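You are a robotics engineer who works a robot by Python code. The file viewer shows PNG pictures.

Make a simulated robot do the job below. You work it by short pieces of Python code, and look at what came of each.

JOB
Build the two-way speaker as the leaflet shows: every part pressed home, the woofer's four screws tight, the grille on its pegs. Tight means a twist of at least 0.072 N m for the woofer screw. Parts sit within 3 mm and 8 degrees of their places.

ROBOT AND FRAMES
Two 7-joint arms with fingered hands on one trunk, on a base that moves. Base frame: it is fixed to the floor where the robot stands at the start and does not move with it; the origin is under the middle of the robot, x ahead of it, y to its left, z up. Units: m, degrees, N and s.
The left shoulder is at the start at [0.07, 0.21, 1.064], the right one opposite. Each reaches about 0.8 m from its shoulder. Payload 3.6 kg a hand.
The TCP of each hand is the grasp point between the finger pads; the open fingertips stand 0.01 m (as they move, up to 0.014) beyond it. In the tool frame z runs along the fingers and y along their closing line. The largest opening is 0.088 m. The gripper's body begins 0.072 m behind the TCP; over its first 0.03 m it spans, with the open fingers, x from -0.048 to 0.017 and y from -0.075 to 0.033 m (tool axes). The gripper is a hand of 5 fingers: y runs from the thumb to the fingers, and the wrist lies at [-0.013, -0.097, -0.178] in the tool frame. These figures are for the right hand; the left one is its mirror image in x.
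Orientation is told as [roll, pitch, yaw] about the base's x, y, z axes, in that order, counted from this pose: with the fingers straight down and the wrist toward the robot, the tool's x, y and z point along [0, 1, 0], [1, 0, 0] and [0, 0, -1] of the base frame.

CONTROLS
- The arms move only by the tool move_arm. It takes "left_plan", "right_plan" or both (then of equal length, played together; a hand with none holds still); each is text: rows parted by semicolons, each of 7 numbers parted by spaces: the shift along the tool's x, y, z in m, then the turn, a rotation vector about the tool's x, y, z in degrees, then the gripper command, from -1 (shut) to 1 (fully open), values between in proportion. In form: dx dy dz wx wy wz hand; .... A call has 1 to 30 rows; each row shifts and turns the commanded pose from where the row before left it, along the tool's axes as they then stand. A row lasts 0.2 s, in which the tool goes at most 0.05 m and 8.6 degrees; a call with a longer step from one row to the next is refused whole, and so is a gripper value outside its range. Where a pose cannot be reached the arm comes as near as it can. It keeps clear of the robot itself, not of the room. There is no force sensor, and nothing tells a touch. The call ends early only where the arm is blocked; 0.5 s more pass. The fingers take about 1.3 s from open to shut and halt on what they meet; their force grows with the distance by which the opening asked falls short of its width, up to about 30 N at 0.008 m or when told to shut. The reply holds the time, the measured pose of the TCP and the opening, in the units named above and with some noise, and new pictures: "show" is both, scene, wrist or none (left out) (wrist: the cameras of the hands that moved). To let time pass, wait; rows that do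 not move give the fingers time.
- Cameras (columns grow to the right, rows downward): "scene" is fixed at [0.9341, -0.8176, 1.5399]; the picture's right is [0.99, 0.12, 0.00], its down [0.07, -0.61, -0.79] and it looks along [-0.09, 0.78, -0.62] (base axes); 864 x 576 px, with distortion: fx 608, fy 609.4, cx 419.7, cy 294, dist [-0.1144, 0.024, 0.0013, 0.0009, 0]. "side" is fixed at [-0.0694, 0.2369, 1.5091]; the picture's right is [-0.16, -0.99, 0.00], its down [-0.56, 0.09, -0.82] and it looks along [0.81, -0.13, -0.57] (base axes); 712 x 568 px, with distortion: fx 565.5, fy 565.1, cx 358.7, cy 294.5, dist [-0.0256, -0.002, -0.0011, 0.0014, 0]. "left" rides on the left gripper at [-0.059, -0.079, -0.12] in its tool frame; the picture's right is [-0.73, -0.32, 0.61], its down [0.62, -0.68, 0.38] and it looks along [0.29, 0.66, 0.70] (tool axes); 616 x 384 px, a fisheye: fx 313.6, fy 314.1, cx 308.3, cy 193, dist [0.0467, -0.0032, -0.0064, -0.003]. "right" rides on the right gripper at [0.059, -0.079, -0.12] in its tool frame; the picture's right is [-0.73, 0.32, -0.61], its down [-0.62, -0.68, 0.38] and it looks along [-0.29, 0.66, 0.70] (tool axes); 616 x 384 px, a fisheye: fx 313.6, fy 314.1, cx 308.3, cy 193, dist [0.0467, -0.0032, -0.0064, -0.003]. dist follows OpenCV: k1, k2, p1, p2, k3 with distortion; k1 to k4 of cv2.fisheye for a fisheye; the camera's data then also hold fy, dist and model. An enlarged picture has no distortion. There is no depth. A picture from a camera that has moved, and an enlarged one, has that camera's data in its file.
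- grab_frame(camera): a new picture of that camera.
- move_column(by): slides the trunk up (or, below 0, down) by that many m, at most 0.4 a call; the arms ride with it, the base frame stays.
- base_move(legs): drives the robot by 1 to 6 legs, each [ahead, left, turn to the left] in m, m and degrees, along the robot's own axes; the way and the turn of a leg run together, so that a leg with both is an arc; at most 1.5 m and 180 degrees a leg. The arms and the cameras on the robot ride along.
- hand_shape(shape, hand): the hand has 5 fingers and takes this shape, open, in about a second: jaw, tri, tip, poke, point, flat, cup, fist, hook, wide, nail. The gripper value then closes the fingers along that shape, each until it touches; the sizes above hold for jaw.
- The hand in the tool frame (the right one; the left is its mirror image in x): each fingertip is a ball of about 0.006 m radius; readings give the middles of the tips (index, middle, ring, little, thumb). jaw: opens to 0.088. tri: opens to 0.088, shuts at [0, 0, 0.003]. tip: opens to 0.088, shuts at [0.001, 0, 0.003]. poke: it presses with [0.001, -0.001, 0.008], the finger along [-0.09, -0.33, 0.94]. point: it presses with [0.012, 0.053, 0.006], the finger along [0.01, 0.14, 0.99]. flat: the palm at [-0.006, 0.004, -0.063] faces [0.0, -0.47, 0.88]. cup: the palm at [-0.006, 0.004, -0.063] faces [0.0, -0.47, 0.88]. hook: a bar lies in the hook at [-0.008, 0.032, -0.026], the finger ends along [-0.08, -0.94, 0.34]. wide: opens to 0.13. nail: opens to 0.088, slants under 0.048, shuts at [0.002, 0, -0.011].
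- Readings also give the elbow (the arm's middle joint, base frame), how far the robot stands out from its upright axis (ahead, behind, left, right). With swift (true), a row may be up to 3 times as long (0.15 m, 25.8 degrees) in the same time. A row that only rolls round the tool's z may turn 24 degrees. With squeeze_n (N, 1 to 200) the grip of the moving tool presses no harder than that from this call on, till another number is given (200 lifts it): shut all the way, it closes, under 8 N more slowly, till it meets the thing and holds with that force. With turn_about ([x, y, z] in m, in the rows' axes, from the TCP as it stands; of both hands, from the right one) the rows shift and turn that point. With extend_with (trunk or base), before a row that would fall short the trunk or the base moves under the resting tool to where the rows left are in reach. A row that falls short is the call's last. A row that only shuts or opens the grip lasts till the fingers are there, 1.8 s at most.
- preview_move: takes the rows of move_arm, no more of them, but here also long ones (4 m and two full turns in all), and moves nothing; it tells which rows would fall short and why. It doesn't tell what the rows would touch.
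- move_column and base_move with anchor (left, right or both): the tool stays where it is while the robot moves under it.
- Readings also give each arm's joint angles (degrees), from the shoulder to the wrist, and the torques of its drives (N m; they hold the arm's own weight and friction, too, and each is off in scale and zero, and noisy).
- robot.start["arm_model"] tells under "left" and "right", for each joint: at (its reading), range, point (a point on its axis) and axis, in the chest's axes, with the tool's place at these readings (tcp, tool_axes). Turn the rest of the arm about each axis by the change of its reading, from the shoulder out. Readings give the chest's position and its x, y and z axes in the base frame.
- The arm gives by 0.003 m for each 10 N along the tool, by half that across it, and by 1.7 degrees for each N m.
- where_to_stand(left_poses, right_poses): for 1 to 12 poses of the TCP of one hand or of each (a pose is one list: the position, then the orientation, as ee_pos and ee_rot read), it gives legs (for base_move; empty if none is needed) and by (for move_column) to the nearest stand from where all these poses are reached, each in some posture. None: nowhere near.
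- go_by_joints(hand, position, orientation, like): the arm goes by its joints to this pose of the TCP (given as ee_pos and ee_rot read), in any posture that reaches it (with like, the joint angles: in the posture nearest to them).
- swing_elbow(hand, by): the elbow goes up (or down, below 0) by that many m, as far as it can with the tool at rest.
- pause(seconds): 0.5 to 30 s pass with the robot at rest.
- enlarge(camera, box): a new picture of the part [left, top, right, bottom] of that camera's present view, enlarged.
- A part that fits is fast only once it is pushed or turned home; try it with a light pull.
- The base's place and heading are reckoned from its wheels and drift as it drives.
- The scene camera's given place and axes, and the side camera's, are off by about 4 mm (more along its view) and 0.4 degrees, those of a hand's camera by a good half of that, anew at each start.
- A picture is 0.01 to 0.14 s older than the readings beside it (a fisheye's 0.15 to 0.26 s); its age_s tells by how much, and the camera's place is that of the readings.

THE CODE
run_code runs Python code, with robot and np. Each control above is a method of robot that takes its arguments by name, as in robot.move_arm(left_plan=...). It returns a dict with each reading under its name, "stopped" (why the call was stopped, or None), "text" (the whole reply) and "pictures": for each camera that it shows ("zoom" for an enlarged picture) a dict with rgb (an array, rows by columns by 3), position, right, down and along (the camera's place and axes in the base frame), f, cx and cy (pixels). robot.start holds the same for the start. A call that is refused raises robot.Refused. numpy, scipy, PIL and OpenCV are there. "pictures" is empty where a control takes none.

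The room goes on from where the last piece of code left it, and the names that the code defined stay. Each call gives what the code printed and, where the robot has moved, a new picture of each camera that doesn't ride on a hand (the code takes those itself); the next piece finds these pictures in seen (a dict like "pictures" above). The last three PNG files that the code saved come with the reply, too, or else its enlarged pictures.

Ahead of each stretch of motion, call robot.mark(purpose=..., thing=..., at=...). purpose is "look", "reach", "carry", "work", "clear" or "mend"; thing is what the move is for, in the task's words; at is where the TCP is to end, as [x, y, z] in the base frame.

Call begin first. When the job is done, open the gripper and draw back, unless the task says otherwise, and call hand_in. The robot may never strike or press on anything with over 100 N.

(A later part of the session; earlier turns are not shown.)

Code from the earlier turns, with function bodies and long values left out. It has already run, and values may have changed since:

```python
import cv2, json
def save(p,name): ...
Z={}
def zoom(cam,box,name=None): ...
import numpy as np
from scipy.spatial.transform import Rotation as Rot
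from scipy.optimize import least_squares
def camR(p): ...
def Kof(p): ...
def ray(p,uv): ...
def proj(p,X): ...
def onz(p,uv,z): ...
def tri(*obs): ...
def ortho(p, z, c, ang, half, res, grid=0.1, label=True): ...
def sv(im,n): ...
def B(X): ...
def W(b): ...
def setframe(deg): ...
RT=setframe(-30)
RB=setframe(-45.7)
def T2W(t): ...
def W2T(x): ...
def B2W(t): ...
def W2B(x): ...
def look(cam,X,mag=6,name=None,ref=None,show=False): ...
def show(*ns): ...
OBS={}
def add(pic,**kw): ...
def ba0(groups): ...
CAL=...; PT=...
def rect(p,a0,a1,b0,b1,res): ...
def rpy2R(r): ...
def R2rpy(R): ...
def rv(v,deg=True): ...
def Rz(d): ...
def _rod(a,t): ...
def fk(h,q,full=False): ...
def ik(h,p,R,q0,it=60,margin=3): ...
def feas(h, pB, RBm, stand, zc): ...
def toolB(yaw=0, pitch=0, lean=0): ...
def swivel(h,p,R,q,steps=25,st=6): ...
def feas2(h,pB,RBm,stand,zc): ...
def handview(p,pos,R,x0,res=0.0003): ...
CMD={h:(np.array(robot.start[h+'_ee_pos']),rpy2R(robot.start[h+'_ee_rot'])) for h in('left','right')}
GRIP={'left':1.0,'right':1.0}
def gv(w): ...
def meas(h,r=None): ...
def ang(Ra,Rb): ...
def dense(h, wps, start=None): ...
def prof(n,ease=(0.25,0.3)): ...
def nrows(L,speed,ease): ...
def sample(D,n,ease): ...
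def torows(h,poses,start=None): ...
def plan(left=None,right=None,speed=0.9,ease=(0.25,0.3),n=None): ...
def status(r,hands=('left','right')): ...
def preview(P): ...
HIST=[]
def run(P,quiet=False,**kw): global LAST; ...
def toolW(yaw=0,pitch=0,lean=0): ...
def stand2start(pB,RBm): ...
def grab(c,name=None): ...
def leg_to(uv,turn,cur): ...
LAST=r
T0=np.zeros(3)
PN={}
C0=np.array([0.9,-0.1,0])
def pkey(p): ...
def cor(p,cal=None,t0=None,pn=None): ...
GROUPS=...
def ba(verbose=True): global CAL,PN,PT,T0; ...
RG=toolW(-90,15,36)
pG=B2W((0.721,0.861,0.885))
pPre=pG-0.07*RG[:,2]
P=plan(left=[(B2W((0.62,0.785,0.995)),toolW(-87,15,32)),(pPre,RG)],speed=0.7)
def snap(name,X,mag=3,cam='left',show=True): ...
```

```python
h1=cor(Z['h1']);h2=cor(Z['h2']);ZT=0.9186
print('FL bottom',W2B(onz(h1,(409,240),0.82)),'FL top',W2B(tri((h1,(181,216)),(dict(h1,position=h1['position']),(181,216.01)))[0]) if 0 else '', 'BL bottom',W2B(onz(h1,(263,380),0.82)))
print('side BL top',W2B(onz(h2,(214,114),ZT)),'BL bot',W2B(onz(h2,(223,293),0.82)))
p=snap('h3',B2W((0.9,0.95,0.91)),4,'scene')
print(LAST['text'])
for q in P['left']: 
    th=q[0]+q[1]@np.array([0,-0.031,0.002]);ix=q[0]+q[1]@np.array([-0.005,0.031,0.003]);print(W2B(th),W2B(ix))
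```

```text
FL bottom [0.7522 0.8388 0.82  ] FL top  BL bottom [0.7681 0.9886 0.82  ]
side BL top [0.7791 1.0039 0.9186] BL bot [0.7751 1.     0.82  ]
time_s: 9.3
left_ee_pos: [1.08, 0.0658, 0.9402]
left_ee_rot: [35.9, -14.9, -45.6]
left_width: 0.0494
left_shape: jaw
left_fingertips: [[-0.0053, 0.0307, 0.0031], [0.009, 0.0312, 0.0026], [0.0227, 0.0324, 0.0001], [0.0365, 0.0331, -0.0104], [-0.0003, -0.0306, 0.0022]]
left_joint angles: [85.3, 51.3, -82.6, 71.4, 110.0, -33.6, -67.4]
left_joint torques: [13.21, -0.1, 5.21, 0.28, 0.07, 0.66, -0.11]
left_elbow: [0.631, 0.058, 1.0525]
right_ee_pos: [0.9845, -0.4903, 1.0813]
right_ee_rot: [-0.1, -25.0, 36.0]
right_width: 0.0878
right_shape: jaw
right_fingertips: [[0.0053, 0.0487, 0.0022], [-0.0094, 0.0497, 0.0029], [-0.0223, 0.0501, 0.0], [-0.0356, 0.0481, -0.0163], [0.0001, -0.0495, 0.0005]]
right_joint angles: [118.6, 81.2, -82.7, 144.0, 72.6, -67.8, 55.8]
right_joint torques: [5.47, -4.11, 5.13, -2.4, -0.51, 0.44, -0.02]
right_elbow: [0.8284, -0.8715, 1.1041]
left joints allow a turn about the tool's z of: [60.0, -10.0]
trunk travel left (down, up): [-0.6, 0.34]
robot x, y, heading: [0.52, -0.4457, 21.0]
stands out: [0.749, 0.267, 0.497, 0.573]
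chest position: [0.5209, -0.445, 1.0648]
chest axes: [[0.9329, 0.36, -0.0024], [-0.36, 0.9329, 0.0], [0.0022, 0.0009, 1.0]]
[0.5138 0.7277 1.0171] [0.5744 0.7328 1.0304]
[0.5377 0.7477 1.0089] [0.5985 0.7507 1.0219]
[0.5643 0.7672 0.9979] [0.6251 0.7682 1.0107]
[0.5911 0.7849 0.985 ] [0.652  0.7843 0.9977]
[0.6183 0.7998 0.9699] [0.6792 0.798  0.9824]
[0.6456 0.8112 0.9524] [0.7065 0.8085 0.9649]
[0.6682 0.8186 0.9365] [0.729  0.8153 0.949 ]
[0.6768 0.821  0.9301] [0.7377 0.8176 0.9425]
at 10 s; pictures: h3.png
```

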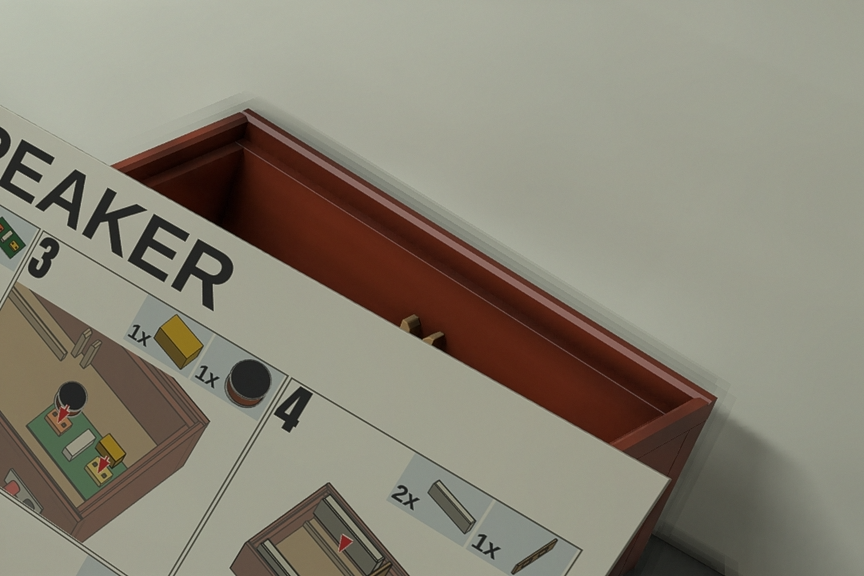

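```python
# ---- edge based model fitting
from scipy.ndimage import map_coordinates, gaussian_filter
def seg(a,b,n=12,trim=0.08):
    a=np.array(a,float);b=np.array(b,float);t=np.linspace(trim,1-trim,n)[:,None];d=(b-a)/np.linalg.norm(b-a)
    return np.hstack([a+(b-a)*t,np.tile(d,(n,1))])
def circ(c,r,n=36,a0=0,a1=360):
    t=np.radians(np.linspace(a0,a1,n,endpoint=(a1-a0)<360))
    return np.stack([c[0]+r*np.cos(t),c[1]+r*np.sin(t),np.full(n,c[2]),-np.sin(t),np.cos(t),0*t],1)
def rectE(cx,cy,z,lx,ly,n=8,trim=0.1):
    c=[(cx-lx/2,cy-ly/2,z),(cx+lx/2,cy-ly/2,z),(cx+lx/2,cy+ly/2,z),(cx-lx/2,cy+ly/2,z)]
    return np.vstack([seg(c[i],c[(i+1)%4],n,trim) for i in range(4)])
def xf(E,p,R): return np.hstack([E[:,:3]@R.T+p,E[:,3:]@R.T])
def draw(p,E,name=None,col=(0,255,255),gamma=0.7,scale=1,im=None):
    if im is None:
        im=np.clip(255*(p['rgb']/255.)**gamma,0,255).astype(np.uint8)
        if scale!=1: im=cv2.resize(im,None,fx=scale,fy=scale,interpolation=cv2.INTER_CUBIC)
    if E is not None and len(E):
        for u,v in proj(p,np.array(E)[:,:3]):
            if abs(u)<5000 and abs(v)<5000: cv2.circle(im,(int(round(((u+0.5)*scale-0.5)*16)),int(round(((v+0.5)*scale-0.5)*16))),16,col,-1,cv2.LINE_AA,4)
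    if name: sv(im,name+'.png')
    return im
def boxE(lx,ly,z0,z1,n=10):
    E=[rectE(0,0,z0,lx,ly,n,0.02),rectE(0,0,z1,lx,ly,n,0.02)]
    for sx in(-1,1):
        for sy in(-1,1): E.append(seg((sx*lx/2,sy*ly/2,z0),(sx*lx/2,sy*ly/2,z1),n,0.02))
    return np.vstack(E)
snap('i1',B2W((0.8,0.88,0.87)),1.8,show=False);snap('i2',B2W((0.85,0.9,0.87)),4.5,'side',show=False);snap('i3',B2W((0.9,0.95,0.91)),4,'scene',show=False)
i1,i2,i3=[cor(Z[n]) for n in('i1','i2','i3')]
print('scene BL',W2B(onz(i3,(246,108),ZT)),'BR',W2B(onz(i3,(717,398),ZT)))
show('i1','i2','i3')
```

```text
scene BL [0.7747 1.0024 0.9186] BR [1.024  0.9716 0.9186]
at 10 s; pictures: i1.png, i2.png, i3.png
```

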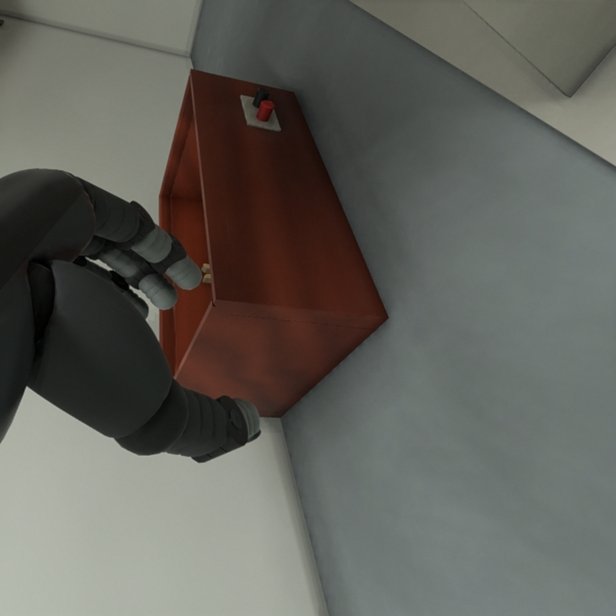

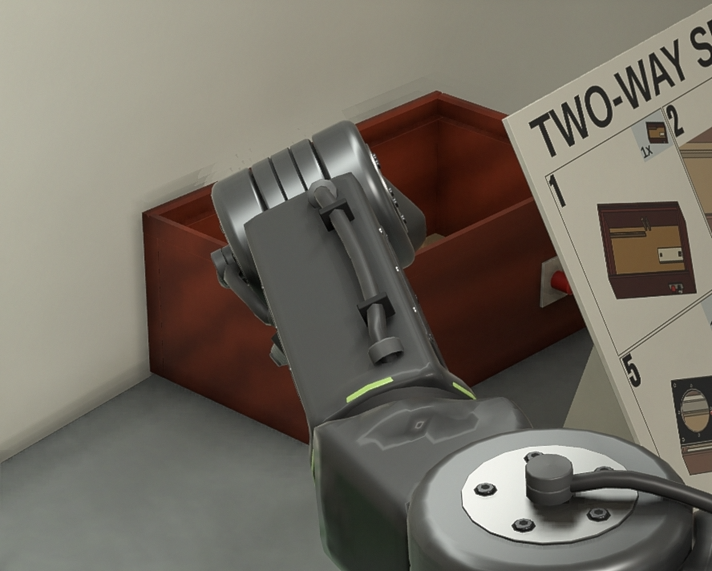

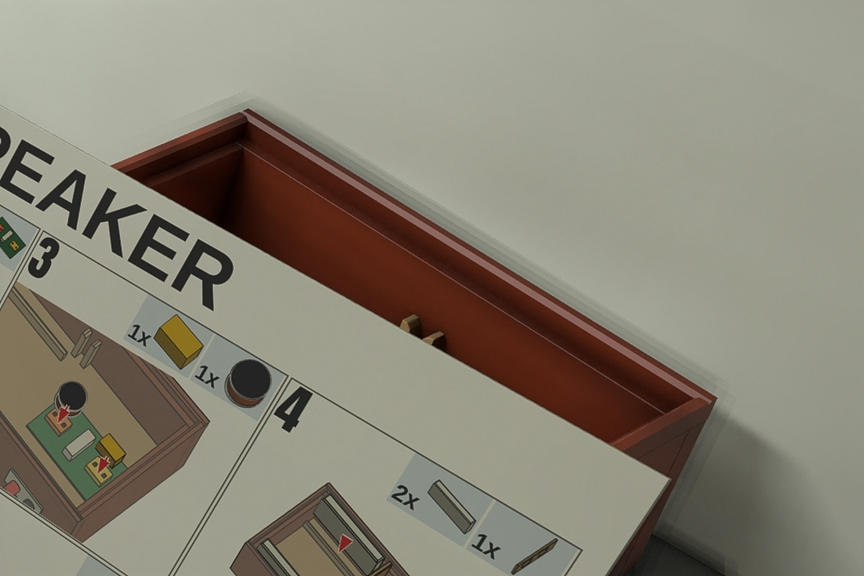

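```python
def capsule(a,b,r,r2=None,n=None):
    a=np.array(a,float);b=np.array(b,float);n=n or max(2,int(np.linalg.norm(b-a)/0.004)+1);t=np.linspace(0,1,n)[:,None]
    return np.hstack([a+(b-a)*t,r+((r if r2 is None else r2)-r)*t])
KN=np.array([[-0.011,0.022,-0.064],[0.007,0.028,-0.069],[0.023,0.026,-0.067],[0.038,0.02,-0.065]])
FL_=[(0.040,0.0215,0.0105),(0.043,0.024,0.0115),(0.041,0.023,0.011),(0.032,0.018,0.010)]
def finger(k,tip,L,sg=1):
    tip=np.array(tip,float);d=tip-k;D=np.linalg.norm(d);e=d/D;n=np.array([0,sg*1.,0]);n-=e*(n@e);n/=np.linalg.norm(n)
    def pts(a):
        A=np.cumsum([0,a,0.7*a]);return np.cumsum([[l*np.cos(t),-l*np.sin(t)] for l,t in zip(L,A)],0)
    As=np.linspace(0.05,1.9,60);a=As[np.argmin([abs(np.linalg.norm(pts(a)[-1])-D) for a in As])]
    p=pts(a);t=-np.arctan2(p[-1,1],p[-1,0]);p=p@np.array([[np.cos(t),np.sin(t)],[-np.sin(t),np.cos(t)]])
    return [k,k+p[0,0]*e+p[0,1]*n,k+p[1,0]*e+p[1,1]*n,tip]
def jawtips(w):
    y=w/2+0.006;return [[-0.005,y,0.003],[0.009,y,0.003],[0.023,y+0.001,0],[0.036,y+0.002,-0.0105],[0,-y,0.0025]]
def handmodel(tips,h='left'):
    tips=np.array(tips,float).copy()
    if h=='right': tips[:,0]*=-1
    M={}
    for i,nm in enumerate(['index','middle','ring','little']):
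        j=finger(KN[i],tips[i],FL_[i]);M[nm]=np.vstack([capsule(j[0],j[1],0.008,0.0075),capsule(j[1],j[2],0.007),capsule(j[2],j[3],0.0065,0.006)])
    j=finger(np.array([-0.003,-0.027,-0.075]),tips[4],(0.037,0.029,0.0165),-1)
    M['thumb']=np.vstack([capsule(j[0],j[1],0.012,0.009),capsule(j[1],j[2],0.008),capsule(j[2],j[3],0.0075,0.0065)])
    M['palm']=np.vstack([capsule(KN[i]+[0,-0.006,-0.006],(0.013+(KN[i,0]-0.013)*0.6,-0.036,-0.1),0.011,0.017) for i in range(4)])
    ax=np.array([0,0.605,0.796]);b=np.array([0,0.796,-0.605]);c=np.array([0.013,-0.049,-0.116])
    M['flange']=np.array([[*(c-ax*s+0.031*(np.cos(t)*b+np.sin(t)*np.array([1,0,0]))),0.007] for s in(0,0.015,0.035) for t in np.linspace(0,6.28,24)])
    M['wrist']=np.array([[0.013,-0.097,-0.178,0.055]])
    M['cam']=np.vstack([[[-0.063,-0.088,-0.13,0.022]],capsule((-0.06,-0.085,-0.13),(-0.01,-0.06,-0.125),0.008)])
    if h=='right':
        for k in M: M[k]=M[k]*[-1,1,1,1]
    return M
def sdbox(X,b):
    c,R,hs=b;q=np.abs((X-c)@R)-hs;return np.linalg.norm(np.maximum(q,0),axis=1)+np.minimum(q.max(1),0)
def clear(M,p,R,env,top=4):
    out=[]
    for k,v in M.items():
        X=v[:,:3]@R.T+p
        for n,b in env.items(): out.append((round(float((sdbox(X,b)-v[:,3]).min()*1000),1),k,n))
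    return sorted(out)[:top]
CL,CW,CH=0.252,0.150,0.0986
def cabenv(p,R):
    e={}
    def bx(n,c,hs): e[n]=(p+R@np.array(c),R,np.array(hs))
    for s,a,b in((-1,'left','front'),(1,'right','back')):
        bx(a,(s*(CL/2-0.006),0,0.043),(0.006,CW/2,0.043));bx(a+'rim',(s*(CL/2-0.003),0,0.092),(0.003,CW/2,0.0066))
        bx(b,(0,s*(CW/2-0.006),0.043),(CL/2,0.006,0.043));bx(b+'rim',(0,s*(CW/2-0.003),0.092),(CL/2,0.003,0.0066))
    bx('floor',(0,0,0.006),(CL/2,CW/2,0.006))
    return e
tl=np.degrees(np.arctan2(0.15,0.26))
ROOM={'leaflet':(B2W((0.877,0.62,0.954)),RB@rv([-tl,0,0]),np.array([0.211,0.004,0.152])),
'wedge':(B2W((0.877,0.665,0.89)),RB@rv([20,0,0]),np.array([0.175,0.04,0.09])),
'wall':(B2W((0.8,1.1,1.2)),RB,np.array([1,0.098,0.5])),
'sign':(T2W((0.48,0.735,0.85)),RT,np.array([0.28,0.003,0.035]))}
def armB(h,q,r=None):
    r=r or LAST;c=np.array(r['chest position']);A=np.array(r['chest axes']).T
    return fk(h,q,True)[2]@A.T+c
def iknow(h,p,R,dz=0,q0=None):
    c=np.array(LAST['chest position'])+[0,0,dz];A=np.array(LAST['chest axes']).T
    q,e,pts=ik(h,A.T@(p-c),A.T@R,LAST[h+'_joint angles'] if q0 is None else q0,margin=0)
    return q,e,pts@A.T+c
def armclear(h,p,R,env,dz=0):
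    q,e,pts=iknow(h,p,R,dz);v=capsule(pts[3],pts[5],0.048)
    return round(e*1000,1),round(float(np.linalg.norm(pts[5]-pts[1])),3),sorted((round(float((sdbox(v[:,:3],b)-v[:,3]).min()*1000)),n) for n,b in env.items())[0]
i1=cor(Z['i1'])
FLb=W2B(onz(i1,(388,318),0.82));print(FLb,W2B(onz(i1,(281,417),0.82)),W2B(onz(i1,(294,92),0.82)))
BLc=np.array([0.7747,1.0024,0.82]);th=np.degrees(np.arctan2(0.9716-1.0024,1.024-0.7747));print(th)
CABR=RB@Rz(th);CABP=B2W(BLc)+CABR@[CL/2,-CW/2,0];print(W2B(CABP+CABR@[-CL/2,-CW/2,0]))
draw(i1,xf(boxE(CL,CW,0,CH,25),CABP,CABR),'ov.png'[:-4])
for yaw,pitch,lean,dv,dep in[(-75,15,35,0.045,0.018),(-75,15,45,0.045,0.018),(-80,15,45,0.04,0.016),(-70,20,30,0.04,0.016),(-85,10,50,0.04,0.015),(-75,10,45,0.04,0.015)]:
    R=toolW(yaw,pitch,lean);p=CABP+CABR@[-CL/2+0.005,-CW/2+dv,CH-dep];M=handmodel(jawtips(0.035))
    print(yaw,pitch,lean,W2B(p),armclear('left',p,R,ROOM),clear(M,p,R,cabenv(CABP,CABR),3),clear(M,p,R,ROOM,1))
```

```text
[0.7543 0.8487 0.82  ] [0.7728 0.9948 0.82  ] [1.0012 0.8165 0.82  ]
-7.042971293095372
[0.7563 0.8535 0.82  ]
-75 15 35 [0.7668 0.8976 0.9006] (np.float64(0.1), 0.588, (2, 'leaflet')) [(4.5, 'middle', 'left'), (4.8, 'ring', 'leftrim'), (8.5, 'ring', 'left')] [(36.1, 'cam', 'wedge')]
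-75 15 45 [0.7668 0.8976 0.9006] (np.float64(0.1), 0.57, (-4, 'leaflet')) [(4.9, 'middle', 'left'), (5.7, 'ring', 'leftrim'), (9.7, 'index', 'frontrim')] [(20.5, 'cam', 'wedge')]
-80 15 45 [0.7662 0.8926 0.9026] (np.float64(0.0), 0.57, (7, 'leaflet')) [(7.1, 'middle', 'left'), (7.6, 'index', 'frontrim'), (8.2, 'ring', 'leftrim')] [(22.6, 'cam', 'wedge')]
-70 20 30 [0.7662 0.8926 0.9026] (np.float64(0.0), 0.582, (9, 'leaflet')) [(1.6, 'ring', 'leftrim'), (4.2, 'middle', 'left'), (7.9, 'middle', 'leftrim')] [(30.9, 'cam', 'wedge')]
-85 10 50 [0.7662 0.8926 0.9036] (np.float64(0.0), 0.57, (6, 'leaflet')) [(2.0, 'index', 'frontrim'), (8.7, 'middle', 'left'), (10.2, 'index', 'front')] [(27.2, 'cam', 'wedge')]
-75 10 45 [0.7662 0.8926 0.9036] (np.float64(0.1), 0.569, (-15, 'leaflet')) [(6.1, 'middle', 'left'), (7.7, 'ring', 'leftrim'), (8.6, 'index', 'frontrim')] [(20.0, 'wrist', 'leaflet')]
at 10 s; pictures: ov.png
```

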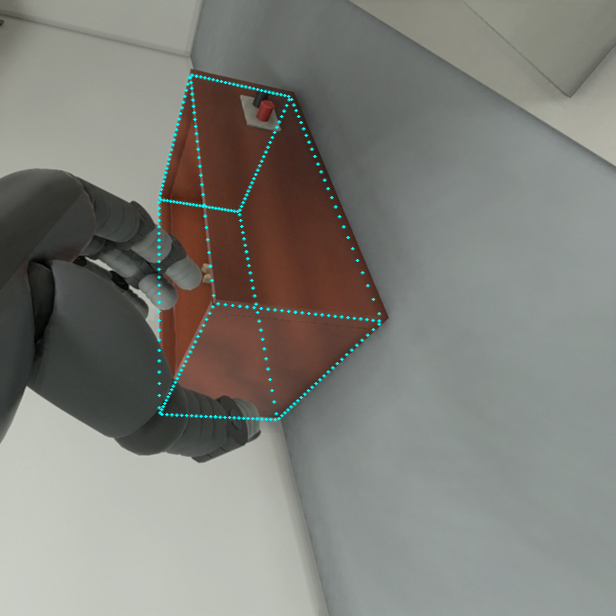

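```python
res=[];M=handmodel(jawtips(0.04));CE=cabenv(CABP,CABR)
for yaw in(-70,-80,-90,-100):
  for pitch in(20,30,40):
    for lean in(30,40,50,60):
      for dv in(0.04,0.05):
        R=toolW(yaw,pitch,lean);p=CABP+CABR@[-CL/2+0.005,-CW/2+dv,CH-0.018]
        a=armclear('left',p,R,ROOM)
        if a[0]>0.5 or a[1]>0.592: continue
        c=clear(M,p,R,CE,1)[0];d=clear(M,p,R,ROOM,1)[0]
        res.append((min(a[2][0],d[0]),yaw,pitch,lean,dv,a[1],c,d))
for x in sorted(res,reverse=True)[:22]: print(x)
```

```text
(46.8, -100, 20, 60, 0.04, 0.581, (-5.0, 'index', 'frontrim'), (46.8, 'cam', 'wedge'))
(43, -100, 20, 60, 0.05, 0.59, (-2.6, 'index', 'frontrim'), (53.3, 'cam', 'wedge'))
(39.3, -100, 30, 60, 0.04, 0.585, (-0.7, 'index', 'frontrim'), (39.3, 'cam', 'wedge'))
(36.1, -90, 30, 50, 0.05, 0.587, (8.7, 'index', 'frontrim'), (36.1, 'cam', 'wedge'))
(34.0, -90, 20, 50, 0.04, 0.576, (2.2, 'index', 'frontrim'), (34.0, 'cam', 'wedge'))
(32, -90, 20, 50, 0.05, 0.586, (6.2, 'index', 'frontrim'), (41.5, 'cam', 'wedge'))
(30.5, -80, 30, 40, 0.05, 0.584, (6.3, 'ring', 'leftrim'), (30.5, 'cam', 'wedge'))
(30.1, -100, 40, 60, 0.04, 0.591, (3.3, 'index', 'frontrim'), (30.1, 'cam', 'wedge'))
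(29.4, -90, 40, 50, 0.05, 0.591, (7.5, 'thumb', 'left'), (29.4, 'cam', 'wedge'))
(28.9, -90, 30, 50, 0.04, 0.577, (5.6, 'index', 'frontrim'), (28.9, 'cam', 'wedge'))
(27.2, -90, 20, 60, 0.05, 0.572, (-1.3, 'index', 'frontrim'), (27.2, 'cam', 'wedge'))
(27, -70, 30, 30, 0.05, 0.585, (1.9, 'ring', 'leftrim'), (30.8, 'cam', 'wedge'))
(24.5, -80, 40, 40, 0.05, 0.585, (5.6, 'ring', 'leftrim'), (24.5, 'cam', 'wedge'))
(23.2, -70, 40, 30, 0.05, 0.582, (2.4, 'ring', 'leftrim'), (23.2, 'cam', 'wedge'))
(22.2, -80, 30, 40, 0.04, 0.574, (6.3, 'ring', 'leftrim'), (22.2, 'cam', 'wedge'))
(22.2, -90, 40, 50, 0.04, 0.581, (7.5, 'thumb', 'left'), (22.2, 'cam', 'wedge'))
(21.6, -70, 30, 30, 0.04, 0.575, (1.9, 'ring', 'leftrim'), (21.6, 'cam', 'wedge'))
(21, -80, 20, 40, 0.04, 0.577, (8.2, 'ring', 'leftrim'), (27.5, 'cam', 'wedge'))
(20.6, -90, 30, 60, 0.05, 0.575, (1.7, 'index', 'frontrim'), (20.6, 'cam', 'wedge'))
(19.5, -90, 20, 60, 0.04, 0.562, (-4.0, 'index', 'frontrim'), (19.5, 'cam', 'wedge'))
(18, -80, 20, 40, 0.05, 0.587, (8.2, 'ring', 'leftrim'), (36.2, 'cam', 'wedge'))
(16.3, -80, 40, 40, 0.04, 0.576, (5.6, 'ring', 'leftrim'), (16.3, 'cam', 'wedge'))
at 10 s; pictures: none, as the robot has not moved
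```

```python
def pathclear(P,env,h='left',tips=None,arm=True):
    worst=None
    p0,R0_=CMD[h];g0=GRIP[h]
    for i,(p,R,g) in enumerate(P[h]):
        for t in(0.5,1):
            pp=p0+(p-p0)*t;RR=R0_@rv(Rot.from_matrix(R0_.T@R).as_rotvec()*t,False)
            M=handmodel(jawtips((g+1)*0.044) if tips is None else tips,h);c=clear(M,pp,RR,env,1)[0]
            if worst is None or c[0]<worst[0][0]: worst=(c,i)
        p0,R0_=p,R
    return worst
R1=toolW(-90,28,48);p1=CABP+CABR@[-CL/2+0.004,-CW/2+0.048,CH-0.02]
print(W2B(p1))
P=plan(left=[(p1+B2W((-0.018,-0.03,0.042)),R1),(p1,R1)],speed=0.45)
print(pathclear(P,{**CE,**ROOM}),[armclear('left',p,R,ROOM) for p,R,g in P['left'][::2]])
preview(P)
```

```text
[0.7662 0.9007 0.8986]
((7.7, 'index', 'frontrim'), 9) [(np.float64(0.2), 0.522, (50, 'leaflet')), (np.float64(0.1), 0.523, (50, 'leaflet')), (np.float64(0.0), 0.532, (50, 'leaflet')), (np.float64(0.0), 0.563, (50, 'leaflet')), (np.float64(0.0), 0.585, (45, 'leaflet'))]
10 rows: every row is in reach
left fingertips at the last pose, as now bent (base frame): [[1.201, 0.06, 0.908], [1.204, 0.07, 0.918], [1.206, 0.078, 0.929], [1.202, 0.084, 0.944], [1.163, 0.102, 0.883]]
at 10 s; pictures: scene, side
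```

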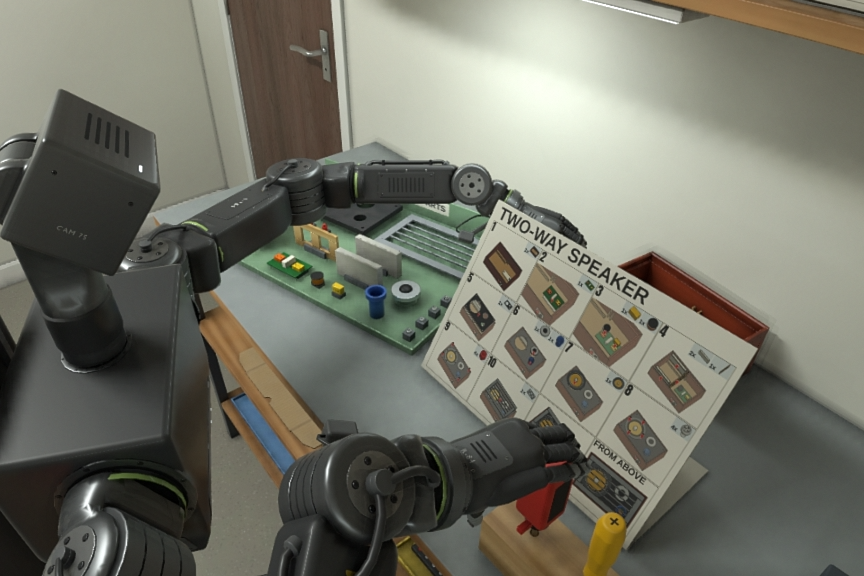

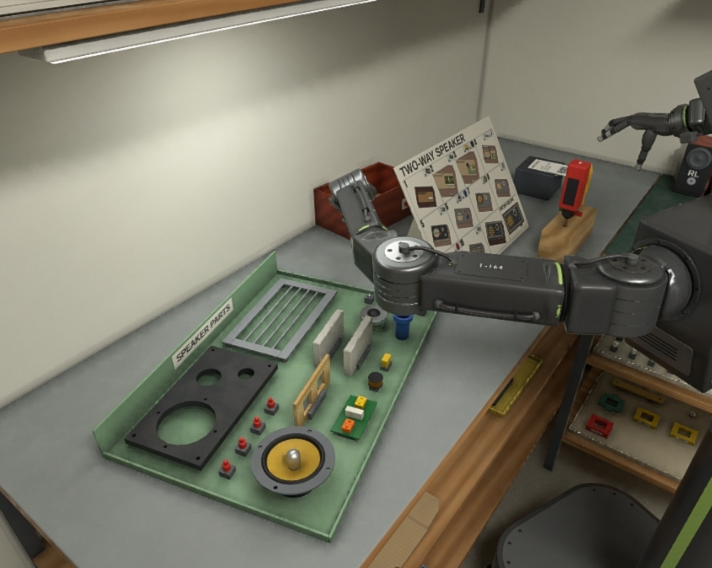

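```python
def grip(h,g,n=1,quiet=False,**kw):
    p,R=CMD[h];return run({h:[(p,R,g)]*n},quiet=quiet,**kw)
p1=p1+[0,0,-0.003]
robot.mark(purpose='reach',thing='cabinet',at=list(p1))
P=plan(left=[(p1+B2W((-0.018,-0.03,0.045)),R1),(p1,R1)],speed=0.5)
P['left'].append((p1,R1,-1))
r=run(P);print(r['left_fingertips'],r['left_joint torques'])
snap('j1',p1,2.2);save(Z['j1_full'],'j1f.png')
```

```text
left B [0.7671 0.9035 0.8951] err mm [ 1.   2.8 -0.5] rot err [0.09 0.1  0.25] w 0.0166 q [69.0, 26.8, -52.0, 36.1, 123.1, -28.6, -111.1] elbow [0.51 0.5  0.98]
t 14.9 chest z 1.0654 stopped None
[[-0.0068, 0.0173, 0.0029], [0.0092, 0.0239, 0.0025], [0.0233, 0.0239, -0.0002], [0.0362, 0.0191, -0.0105], [0.0006, 0.0007, -0.0001]] [15.22, 0.76, 2.01, 2.73, 0.32, -0.21, 0.05]
at 15 s; pictures: scene, side, j1.png, j1f.png
```

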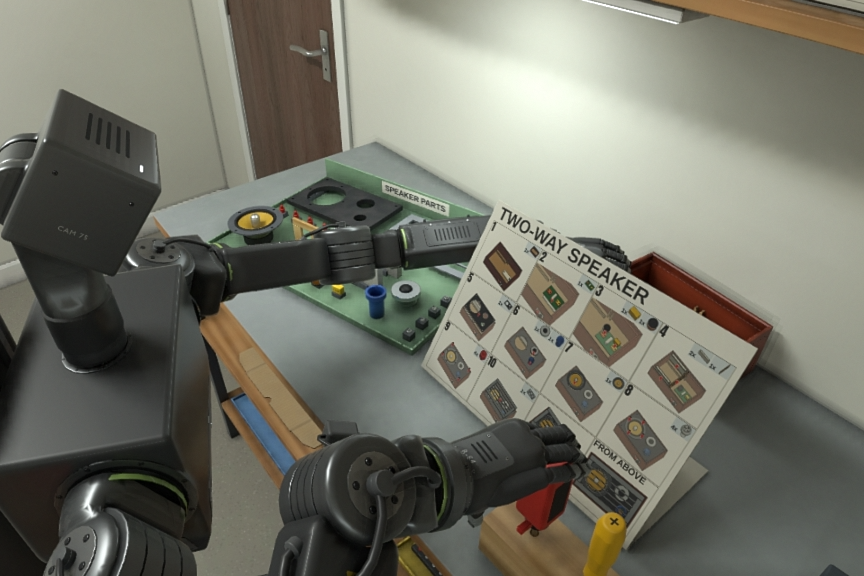

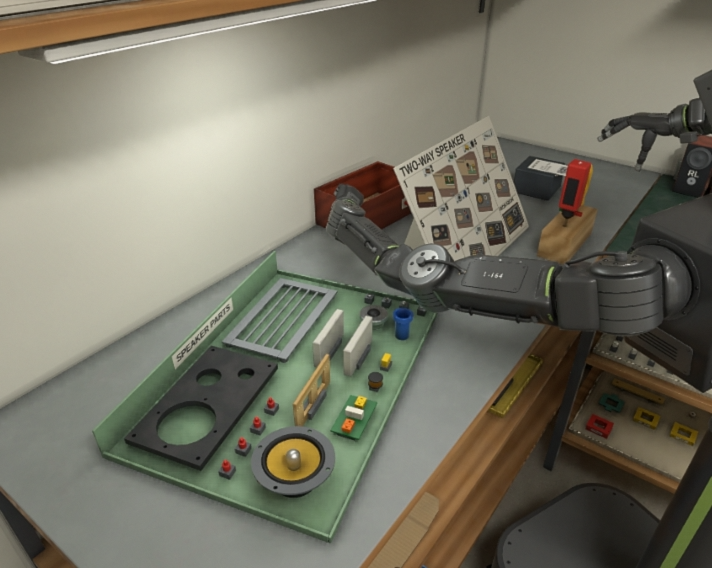

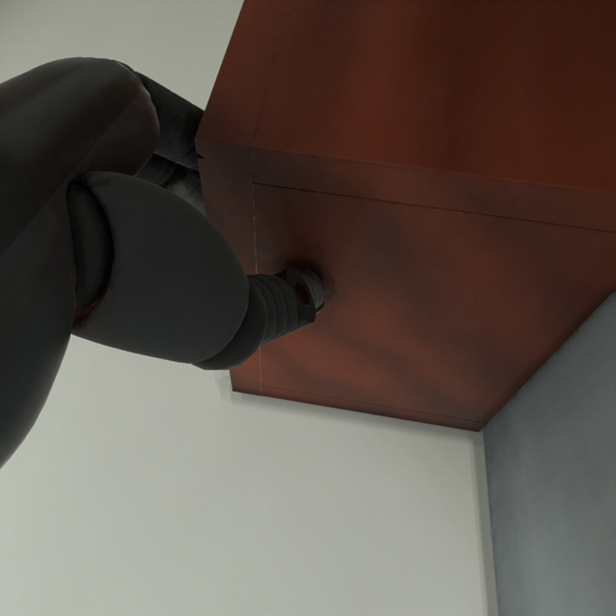

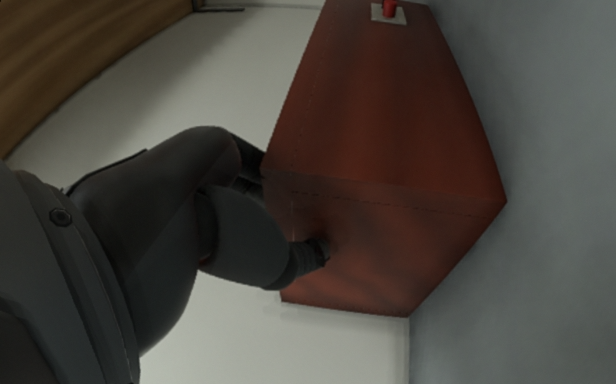

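```python
def track(h,poses,q0,chest=None,wt=None):
    c=np.array(LAST['chest position']) if chest is None else chest;A=np.array(LAST['chest axes']).T
    p0,R0_=fk(h,q0);q=np.array(q0,float);out=[]
    for p,R,*_ in poses:
        p1=A.T@(p-c);R1=A.T@R;w=Rot.from_matrix(R0_.T@R1).as_rotvec()
        for t in(0.25,0.5,0.75,1): q,e,pts=ik(h,p0+(p1-p0)*t,R0_@rv(w*t,False),q,it=15,margin=0)
        p0,R0_=p1,R1;out.append((q.copy(),pts[3]@A.T+c,e))
    return out
o=track('left',P['left'],HIST[-2]['left_joint angles']);print(o[-1][0],W2B(o[-1][1]))
print(LAST['left_joint angles'])
pv=robot.preview_move(left_plan='0 -0.08 -0.08 0 0 0 -1');print({k:v for k,v in pv.items()})
print(LAST['text'])
```

```text
[  69.6251   26.4311  -53.5685   34.5381  126.1085  -28.8911 -113.0288] [0.517  0.5038 0.9825]
[69.0, 26.8, -52.0, 36.1, 123.1, -28.6, -111.1]
{'stopped': None, 'text': 'every row is in reach\nleft fingertips at the last pose, as now bent (base frame): [[1.083, 0.094, 0.908], [1.09, 0.101, 0.921], [1.092, 0.11, 0.932], [1.084, 0.12, 0.944], [1.072, 0.109, 0.907]]', 'every row is in reach': '', 'left fingertips at the last pose, as now bent (base frame)': [[1.083, 0.094, 0.908], [1.09, 0.101, 0.921], [1.092, 0.11, 0.932], [1.084, 0.12, 0.944], [1.072, 0.109, 0.907]], 'pictures': {}}
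time_s: 14.9
left_ee_pos: [1.1824, 0.082, 0.8951]
left_ee_rot: [48.1, -27.9, -45.5]
left_width: 0.0166
left_shape: jaw
left_fingertips: [[-0.0068, 0.0173, 0.0029], [0.0092, 0.0239, 0.0025], [0.0233, 0.0239, -0.0002], [0.0362, 0.0191, -0.0105], [0.0006, 0.0007, -0.0001]]
left_joint angles: [69.0, 26.8, -52.0, 36.1, 123.1, -28.6, -111.1]
left_joint torques: [15.22, 0.76, 2.01, 2.73, 0.32, -0.21, 0.05]
left_elbow: [0.7187, -0.0146, 0.9805]
right_ee_pos: [0.985, -0.4906, 1.0811]
right_ee_rot: [-0.1, -25.0, 36.0]
right_width: 0.0878
right_shape: jaw
right_fingertips: [[0.0053, 0.0487, 0.0022], [-0.0094, 0.0497, 0.0029], [-0.0223, 0.0501, 0.0], [-0.0356, 0.0481, -0.0163], [0.0001, -0.0495, 0.0005]]
right_joint angles: [118.7, 81.2, -82.7, 144.1, 72.6, -67.8, 55.8]
right_joint torques: [5.51, -3.78, 4.84, -2.11, -0.52, 0.39, -0.05]
right_elbow: [0.8284, -0.8715, 1.1041]
left joints allow a turn about the tool's z of: [10.0, -150.0]
trunk travel left (down, up): [-0.6, 0.34]
robot x, y, heading: [0.52, -0.4456, 21.0]
stands out: [0.837, 0.267, 0.408, 0.573]
chest position: [0.5214, -0.4448, 1.0654]
chest axes: [[0.9329, 0.36, -0.003], [-0.36, 0.9329, 0.0004], [0.0029, 0.0007, 1.0]]
at 15 s; pictures: scene, side
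```

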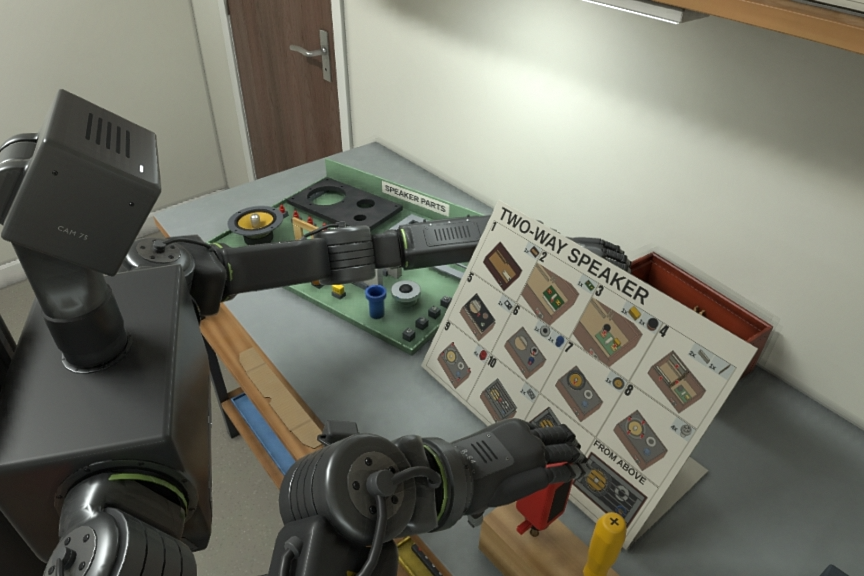

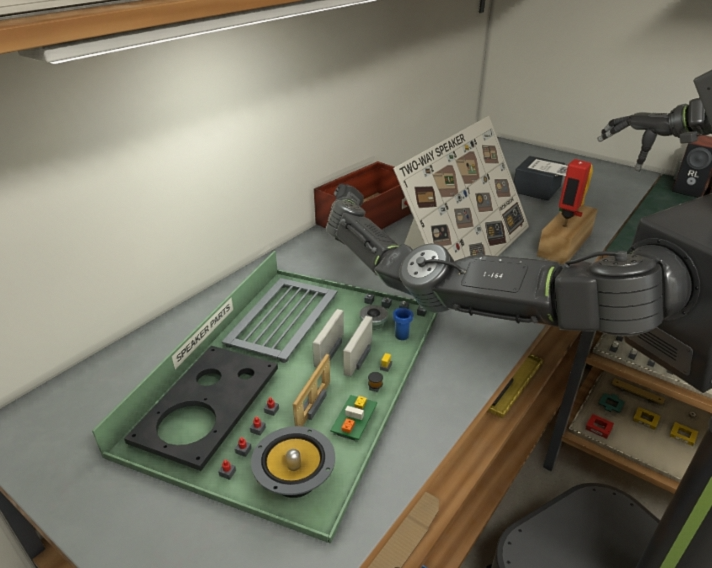

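```python
def sim(P,h='left',dz=0,every=2,q0=None):
    o=track(h,P[h],LAST[h+'_joint angles'] if q0 is None else q0,np.array(LAST['chest position'])+[0,0,dz])
    for i,(q,el,e) in enumerate(o):
        if i%every==0 or i==len(o)-1:
            p,R,_=P[h][i];wr=p+R@[0.013 if h=='left' else -0.013,-0.097,-0.178]
            print(i,np.round(q),'elbow',np.round(W2B(el),3),'wrist',np.round(W2B(wr),3),'err %.1f'%(e*1000))
    return o
p2=p1+B2W((-0.075,-0.085,0));R2=toolW(-82,28,48)
P=plan(left=[(p2,R2)],speed=0.3);o=sim(P)
```

```text
0 [  68.   28.  -53.   38.  123.  -28. -110.] elbow [0.508 0.502 0.977] wrist [0.618 0.773 0.964] err 0.0
2 [ 66.  37. -60.  54. 119. -19. -97.] elbow [0.46  0.496 0.973] wrist [0.605 0.749 0.964] err 0.0
4 [ 68.  46. -70.  67. 115. -10. -83.] elbow [0.418 0.488 0.986] wrist [0.591 0.724 0.964] err 0.0
6 [ 80.  53. -94.  77. 113.   2. -68.] elbow [0.387 0.485 1.028] wrist [0.577 0.698 0.964] err 0.1
8 [  91.   56. -111.   84.  125.   10.  -73.] elbow [0.372 0.479 1.06 ] wrist [0.565 0.676 0.964] err 0.2
9 [  93.   57. -113.   85.  127.   11.  -74.] elbow [0.369 0.478 1.063] wrist [0.564 0.673 0.964] err 0.1
at 15 s; pictures: none, as the robot has not moved
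```

```python
print([clear(handmodel(LAST['left_fingertips']),p,R,ROOM,1) for p,R,g in P['left'][::3]])
robot.mark(purpose='work',thing='cabinet',at=list(p2))
r=run(P);print(r['left_fingertips'],r['left_joint torques'])
snap('k1',p2,1.6);snap('k2',B2W((0.8,0.85,0.87)),4.5,'side');save(Z['k1_full'],'k1f.png')
```

```text
[[(36.7, 'cam', 'wedge')], [(33.9, 'cam', 'wedge')], [(51.5, 'wrist', 'leaflet')], [(46.9, 'palm', 'wedge')]]
left B [0.6941 0.8161 0.8977] err mm [3.  0.4 2.1] rot err [ 0.25  0.14 -0.06] w 0.0152 q [93.8, 56.5, -113.8, 85.9, 128.2, 11.6, -74.8] elbow [0.37 0.48 1.06]
t 17.8 chest z 1.0637 stopped None
[[-0.0014, 0.0206, 0.0028], [0.0097, 0.0212, 0.0029], [0.0236, 0.0205, -0.0014], [0.0362, 0.0191, -0.0105], [0.0012, 0.0035, -0.0005]] [9.47, 2.64, 1.9, -1.18, 0.23, 0.0, 0.05]
at 18 s; pictures: scene, side, k1.png, k2.png, k1f.png
```

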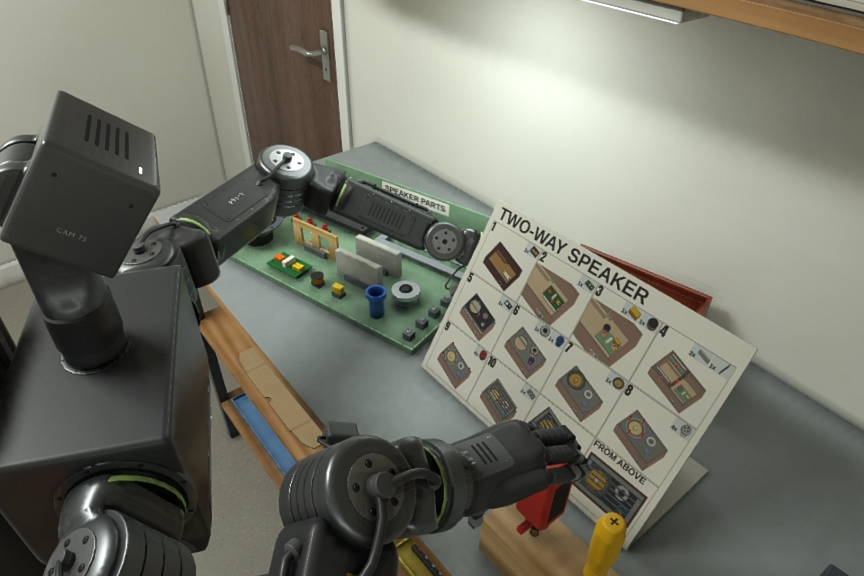

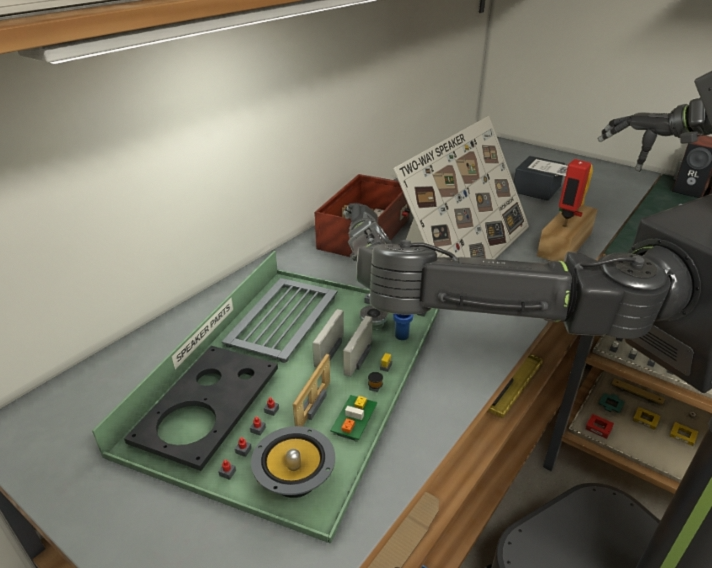

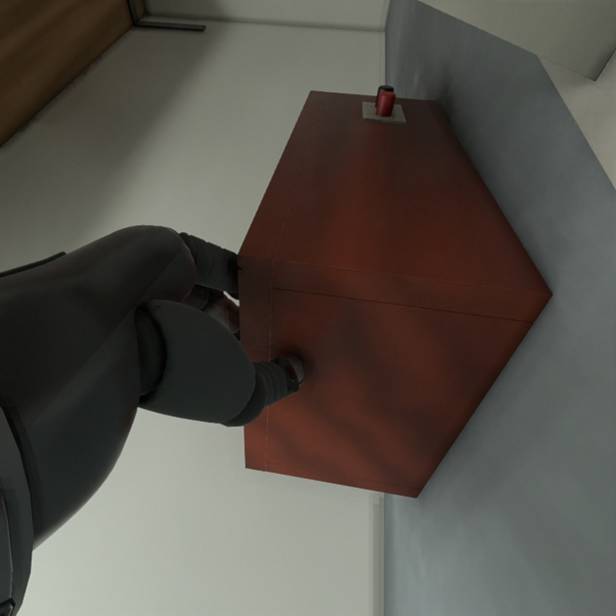

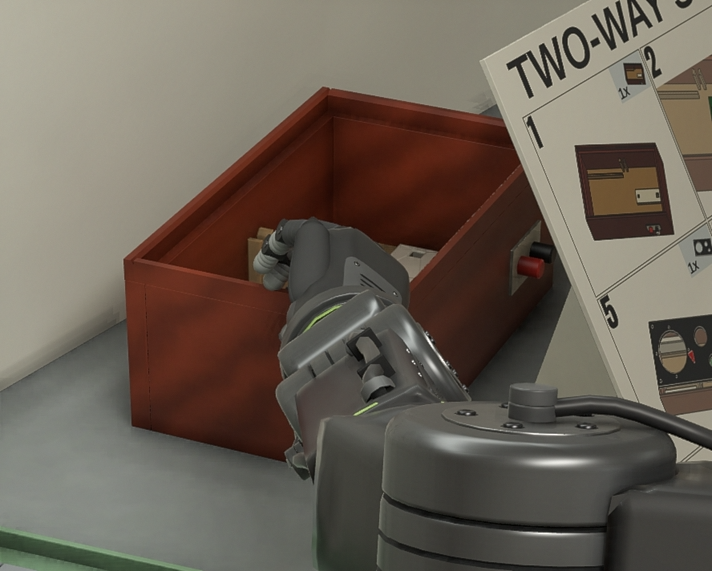

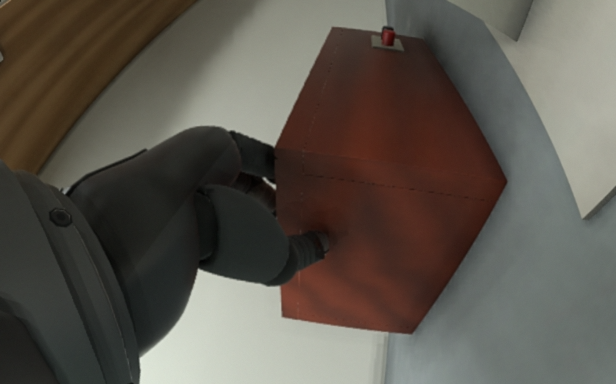

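```python
def fitpose(obs,p0,R0_,dof='xyw',verbose=True):
    # obs: list of (pic, model point, uv)
    idx=['xyzuvw'.index(c) for c in dof]
    def un(x):
        d=np.zeros(6);d[idx]=x;return p0+d[:3],rv(d[3:],False)@R0_
    def f(x):
        p,R=un(x);return np.concatenate([proj(c,p+R@np.array(m))-uv for c,m,uv in obs])
    s=least_squares(f,np.zeros(len(idx)),x_scale=0.001,loss='soft_l1',f_scale=2)
    p,R=un(s.x)
    if verbose: print('B',W2B(p),'rot',Rot.from_matrix(RB.T@R).as_euler('xyz',degrees=True),'res',np.round(s.fun,1))
    return p,R
def cc(s): return ({'L':-CL/2,'R':CL/2}[s[2]],{'F':-CW/2,'B':CW/2}[s[1]],{'t':CH,'b':0}[s[0]])
k1=cor(Z['k1']);k2=cor(Z['k2'])
o1=[(k1,cc('bFL'),(552,294)),(k1,cc('bBL'),(417,497)),(k1,cc('tBL'),(246,467)),(k1,cc('tFL'),(238,256)),(k1,cc('tFR'),(310,91)),(k1,cc('bFR'),(439,100))]
o2=[(k2,cc('tBL'),(124,260)),(k2,cc('bBL'),(132,425)),(k2,cc('tBR'),(325,87))]
fitpose(o1,CABP,CABR,'xyzuvw');fitpose(o2,CABP,CABR)
CABP,CABR=fitpose(o1+o2,CABP,CABR)
CE=cabenv(CABP,CABR);cy=Rot.from_matrix(RB.T@CABR).as_euler('xyz',degrees=True)[2]
print('now',clear(handmodel(LAST['left_fingertips']),*meas('left'),CE,6))
for pitch,lean,dep in[(15,20,0.04),(15,25,0.04),(20,25,0.036),(10,15,0.045),(15,10,0.045),(15,30,0.036)]:
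    R=toolW(-90+cy,pitch,lean);p=CABP+CABR@[-CL/2+0.004,-0.004,CH-dep]
    print(pitch,lean,dep,W2B(p),armclear('left',p,R,ROOM),clear(handmodel(jawtips(0.045)),p,R,CE,2),clear(handmodel(jawtips(0.014)),p,R,CE,5))
```

```text
B [0.8187 0.8658 0.8204] rot [-0.1619  0.5861 11.76  ] res [-0.8  0.1 -0.4  1.7  1.3  0.8  0.6 -0.7  2.9 -1.2 -3.5 -0.7]
B [0.8165 0.8682 0.82  ] rot [ 0.      0.     11.8644] res [ 0.2 -0.2 -0.1 -0.1 -0.1  0.4]
B [0.8196 0.8678 0.82  ] rot [ 0.      0.     12.0393] res [ 1.6  0.5  1.5  1.3  3.6  2.1  6.6  1.1  1.8  1.5 -5.6  2.1  5.  -1.8  4.5 -1.9  2.8 -1. ]
now [(-5.8, 'index', 'left'), (-2.6, 'middle', 'leftrim'), (-1.6, 'thumb', 'left'), (-0.9, 'ring', 'leftrim'), (0.2, 'index', 'leftrim'), (0.3, 'middle', 'left')]
15 20 0.04 [0.7011 0.8384 0.8786] (np.float64(0.0), 0.561, (72, 'leaflet')) [(8.7, 'index', 'leftrim'), (9.8, 'little', 'left')] [(-5.3, 'little', 'left'), (-2.5, 'ring', 'left'), (-1.5, 'middle', 'left'), (-0.3, 'index', 'left'), (0.9, 'little', 'leftrim')]
15 25 0.04 [0.7011 0.8384 0.8786] (np.float64(0.0), 0.548, (64, 'leaflet')) [(7.5, 'index', 'leftrim'), (9.7, 'little', 'left')] [(-5.6, 'little', 'left'), (-3.0, 'ring', 'left'), (-1.7, 'middle', 'left'), (-0.2, 'index', 'left'), (0.1, 'little', 'leftrim')]
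20 25 0.036 [0.7011 0.8384 0.8826] (np.float64(0.0), 0.545, (75, 'leaflet')) [(8.0, 'index', 'leftrim'), (9.9, 'little', 'left')] [(-4.2, 'ring', 'left'), (-2.4, 'little', 'leftrim'), (-2.2, 'middle', 'left'), (-1.0, 'little', 'left'), (-0.1, 'index', 'left')]
10 15 0.045 [0.7011 0.8384 0.8736] (np.float64(0.0), 0.578, (64, 'leaflet')) [(9.4, 'index', 'leftrim'), (10.7, 'palm', 'leftrim')] [(-2.6, 'little', 'left'), (-1.2, 'ring', 'left'), (-1.1, 'middle', 'left'), (-0.5, 'index', 'left'), (1.9, 'thumb', 'left')]
15 10 0.045 [0.7011 0.8384 0.8736] (np.float64(0.0), 0.589, (79, 'leaflet')) [(7.2, 'index', 'leftrim'), (10.3, 'index', 'left')] [(-3.8, 'little', 'left'), (-1.5, 'ring', 'left'), (-1.1, 'middle', 'left'), (-0.5, 'index', 'left'), (1.4, 'thumb', 'left')]
15 30 0.036 [0.7011 0.8384 0.8826] (np.float64(0.0), 0.535, (55, 'leaflet')) [(8.9, 'index', 'leftrim'), (10.4, 'palm', 'leftrim')] [(-3.5, 'ring', 'left'), (-1.9, 'middle', 'left'), (-0.5, 'little', 'leftrim'), (-0.1, 'index', 'left'), (0.7, 'little', 'left')]
at 18 s; pictures: none, as the robot has not moved
```

```python
R3=toolW(-90+cy,20,22);p3=CABP+CABR@[-CL/2+0.001,-0.003,CH-0.040]
pc,Rc=CMD['left']
GRIP['left']=gv(0.05)
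P=plan(left=[(p3,R3)],speed=0.5);print(pathclear(P,{**CE,**ROOM}),clear(handmodel(jawtips(0.05)),p3,R3,CE,3));o=sim(P)
P['left']=[(pc,Rc,gv(0.05))]+P['left']+[(p3,R3,-1)]
robot.mark(purpose='reach',thing='cabinet',at=list(p3))
r=run(P);print(r['left_fingertips'],r['left_joint torques'])
snap('l1',p3,1.6);snap('l2',B2W((0.8,0.85,0.87)),4.5,'side')
```

```text
((1.2, 'middle', 'left'), 1) [(4.1, 'index', 'leftrim'), (7.3, 'little', 'left'), (9.2, 'index', 'left')]
0 [  92.   56. -111.   84.  126.    9.  -73.] elbow [0.371 0.478 1.061] wrist [0.563 0.677 0.967] err 0.1
2 [  88.   55. -103.   78.  126.   -4.  -70.] elbow [0.38  0.482 1.052] wrist [0.562 0.699 0.981] err 0.2
4 [ 86.  51. -97.  69. 130. -17. -72.] elbow [0.396 0.489 1.046] wrist [0.562 0.724 0.994] err 0.1
6 [ 86.  47. -95.  59. 134. -29. -74.] elbow [0.419 0.498 1.045] wrist [0.563 0.75  1.004] err 0.1
7 [ 86.  46. -94.  57. 134. -31. -74.] elbow [0.425 0.499 1.044] wrist [0.563 0.754 1.005] err 0.0
left B [0.6981 0.8406 0.8775] err mm [ 0.2  1.9 -1.1] rot err [-0.03  0.61 -0.11] w 0.0074 q [85.6, 46.2, -93.8, 57.9, 132.2, -30.8, -72.9] elbow [0.42 0.5  1.05]
t 24.3 chest z 1.0646 stopped None
[[-0.0046, 0.0102, 0.0036], [0.0084, 0.0133, 0.0028], [0.0237, 0.0159, 0.0006], [0.036, 0.0216, -0.0104], [0.0001, -0.0081, 0.0021]] [15.39, 2.61, 5.4, -1.3, 0.3, 0.83, -0.05]
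at 24 s; pictures: scene, side, l1.png, l2.png
```

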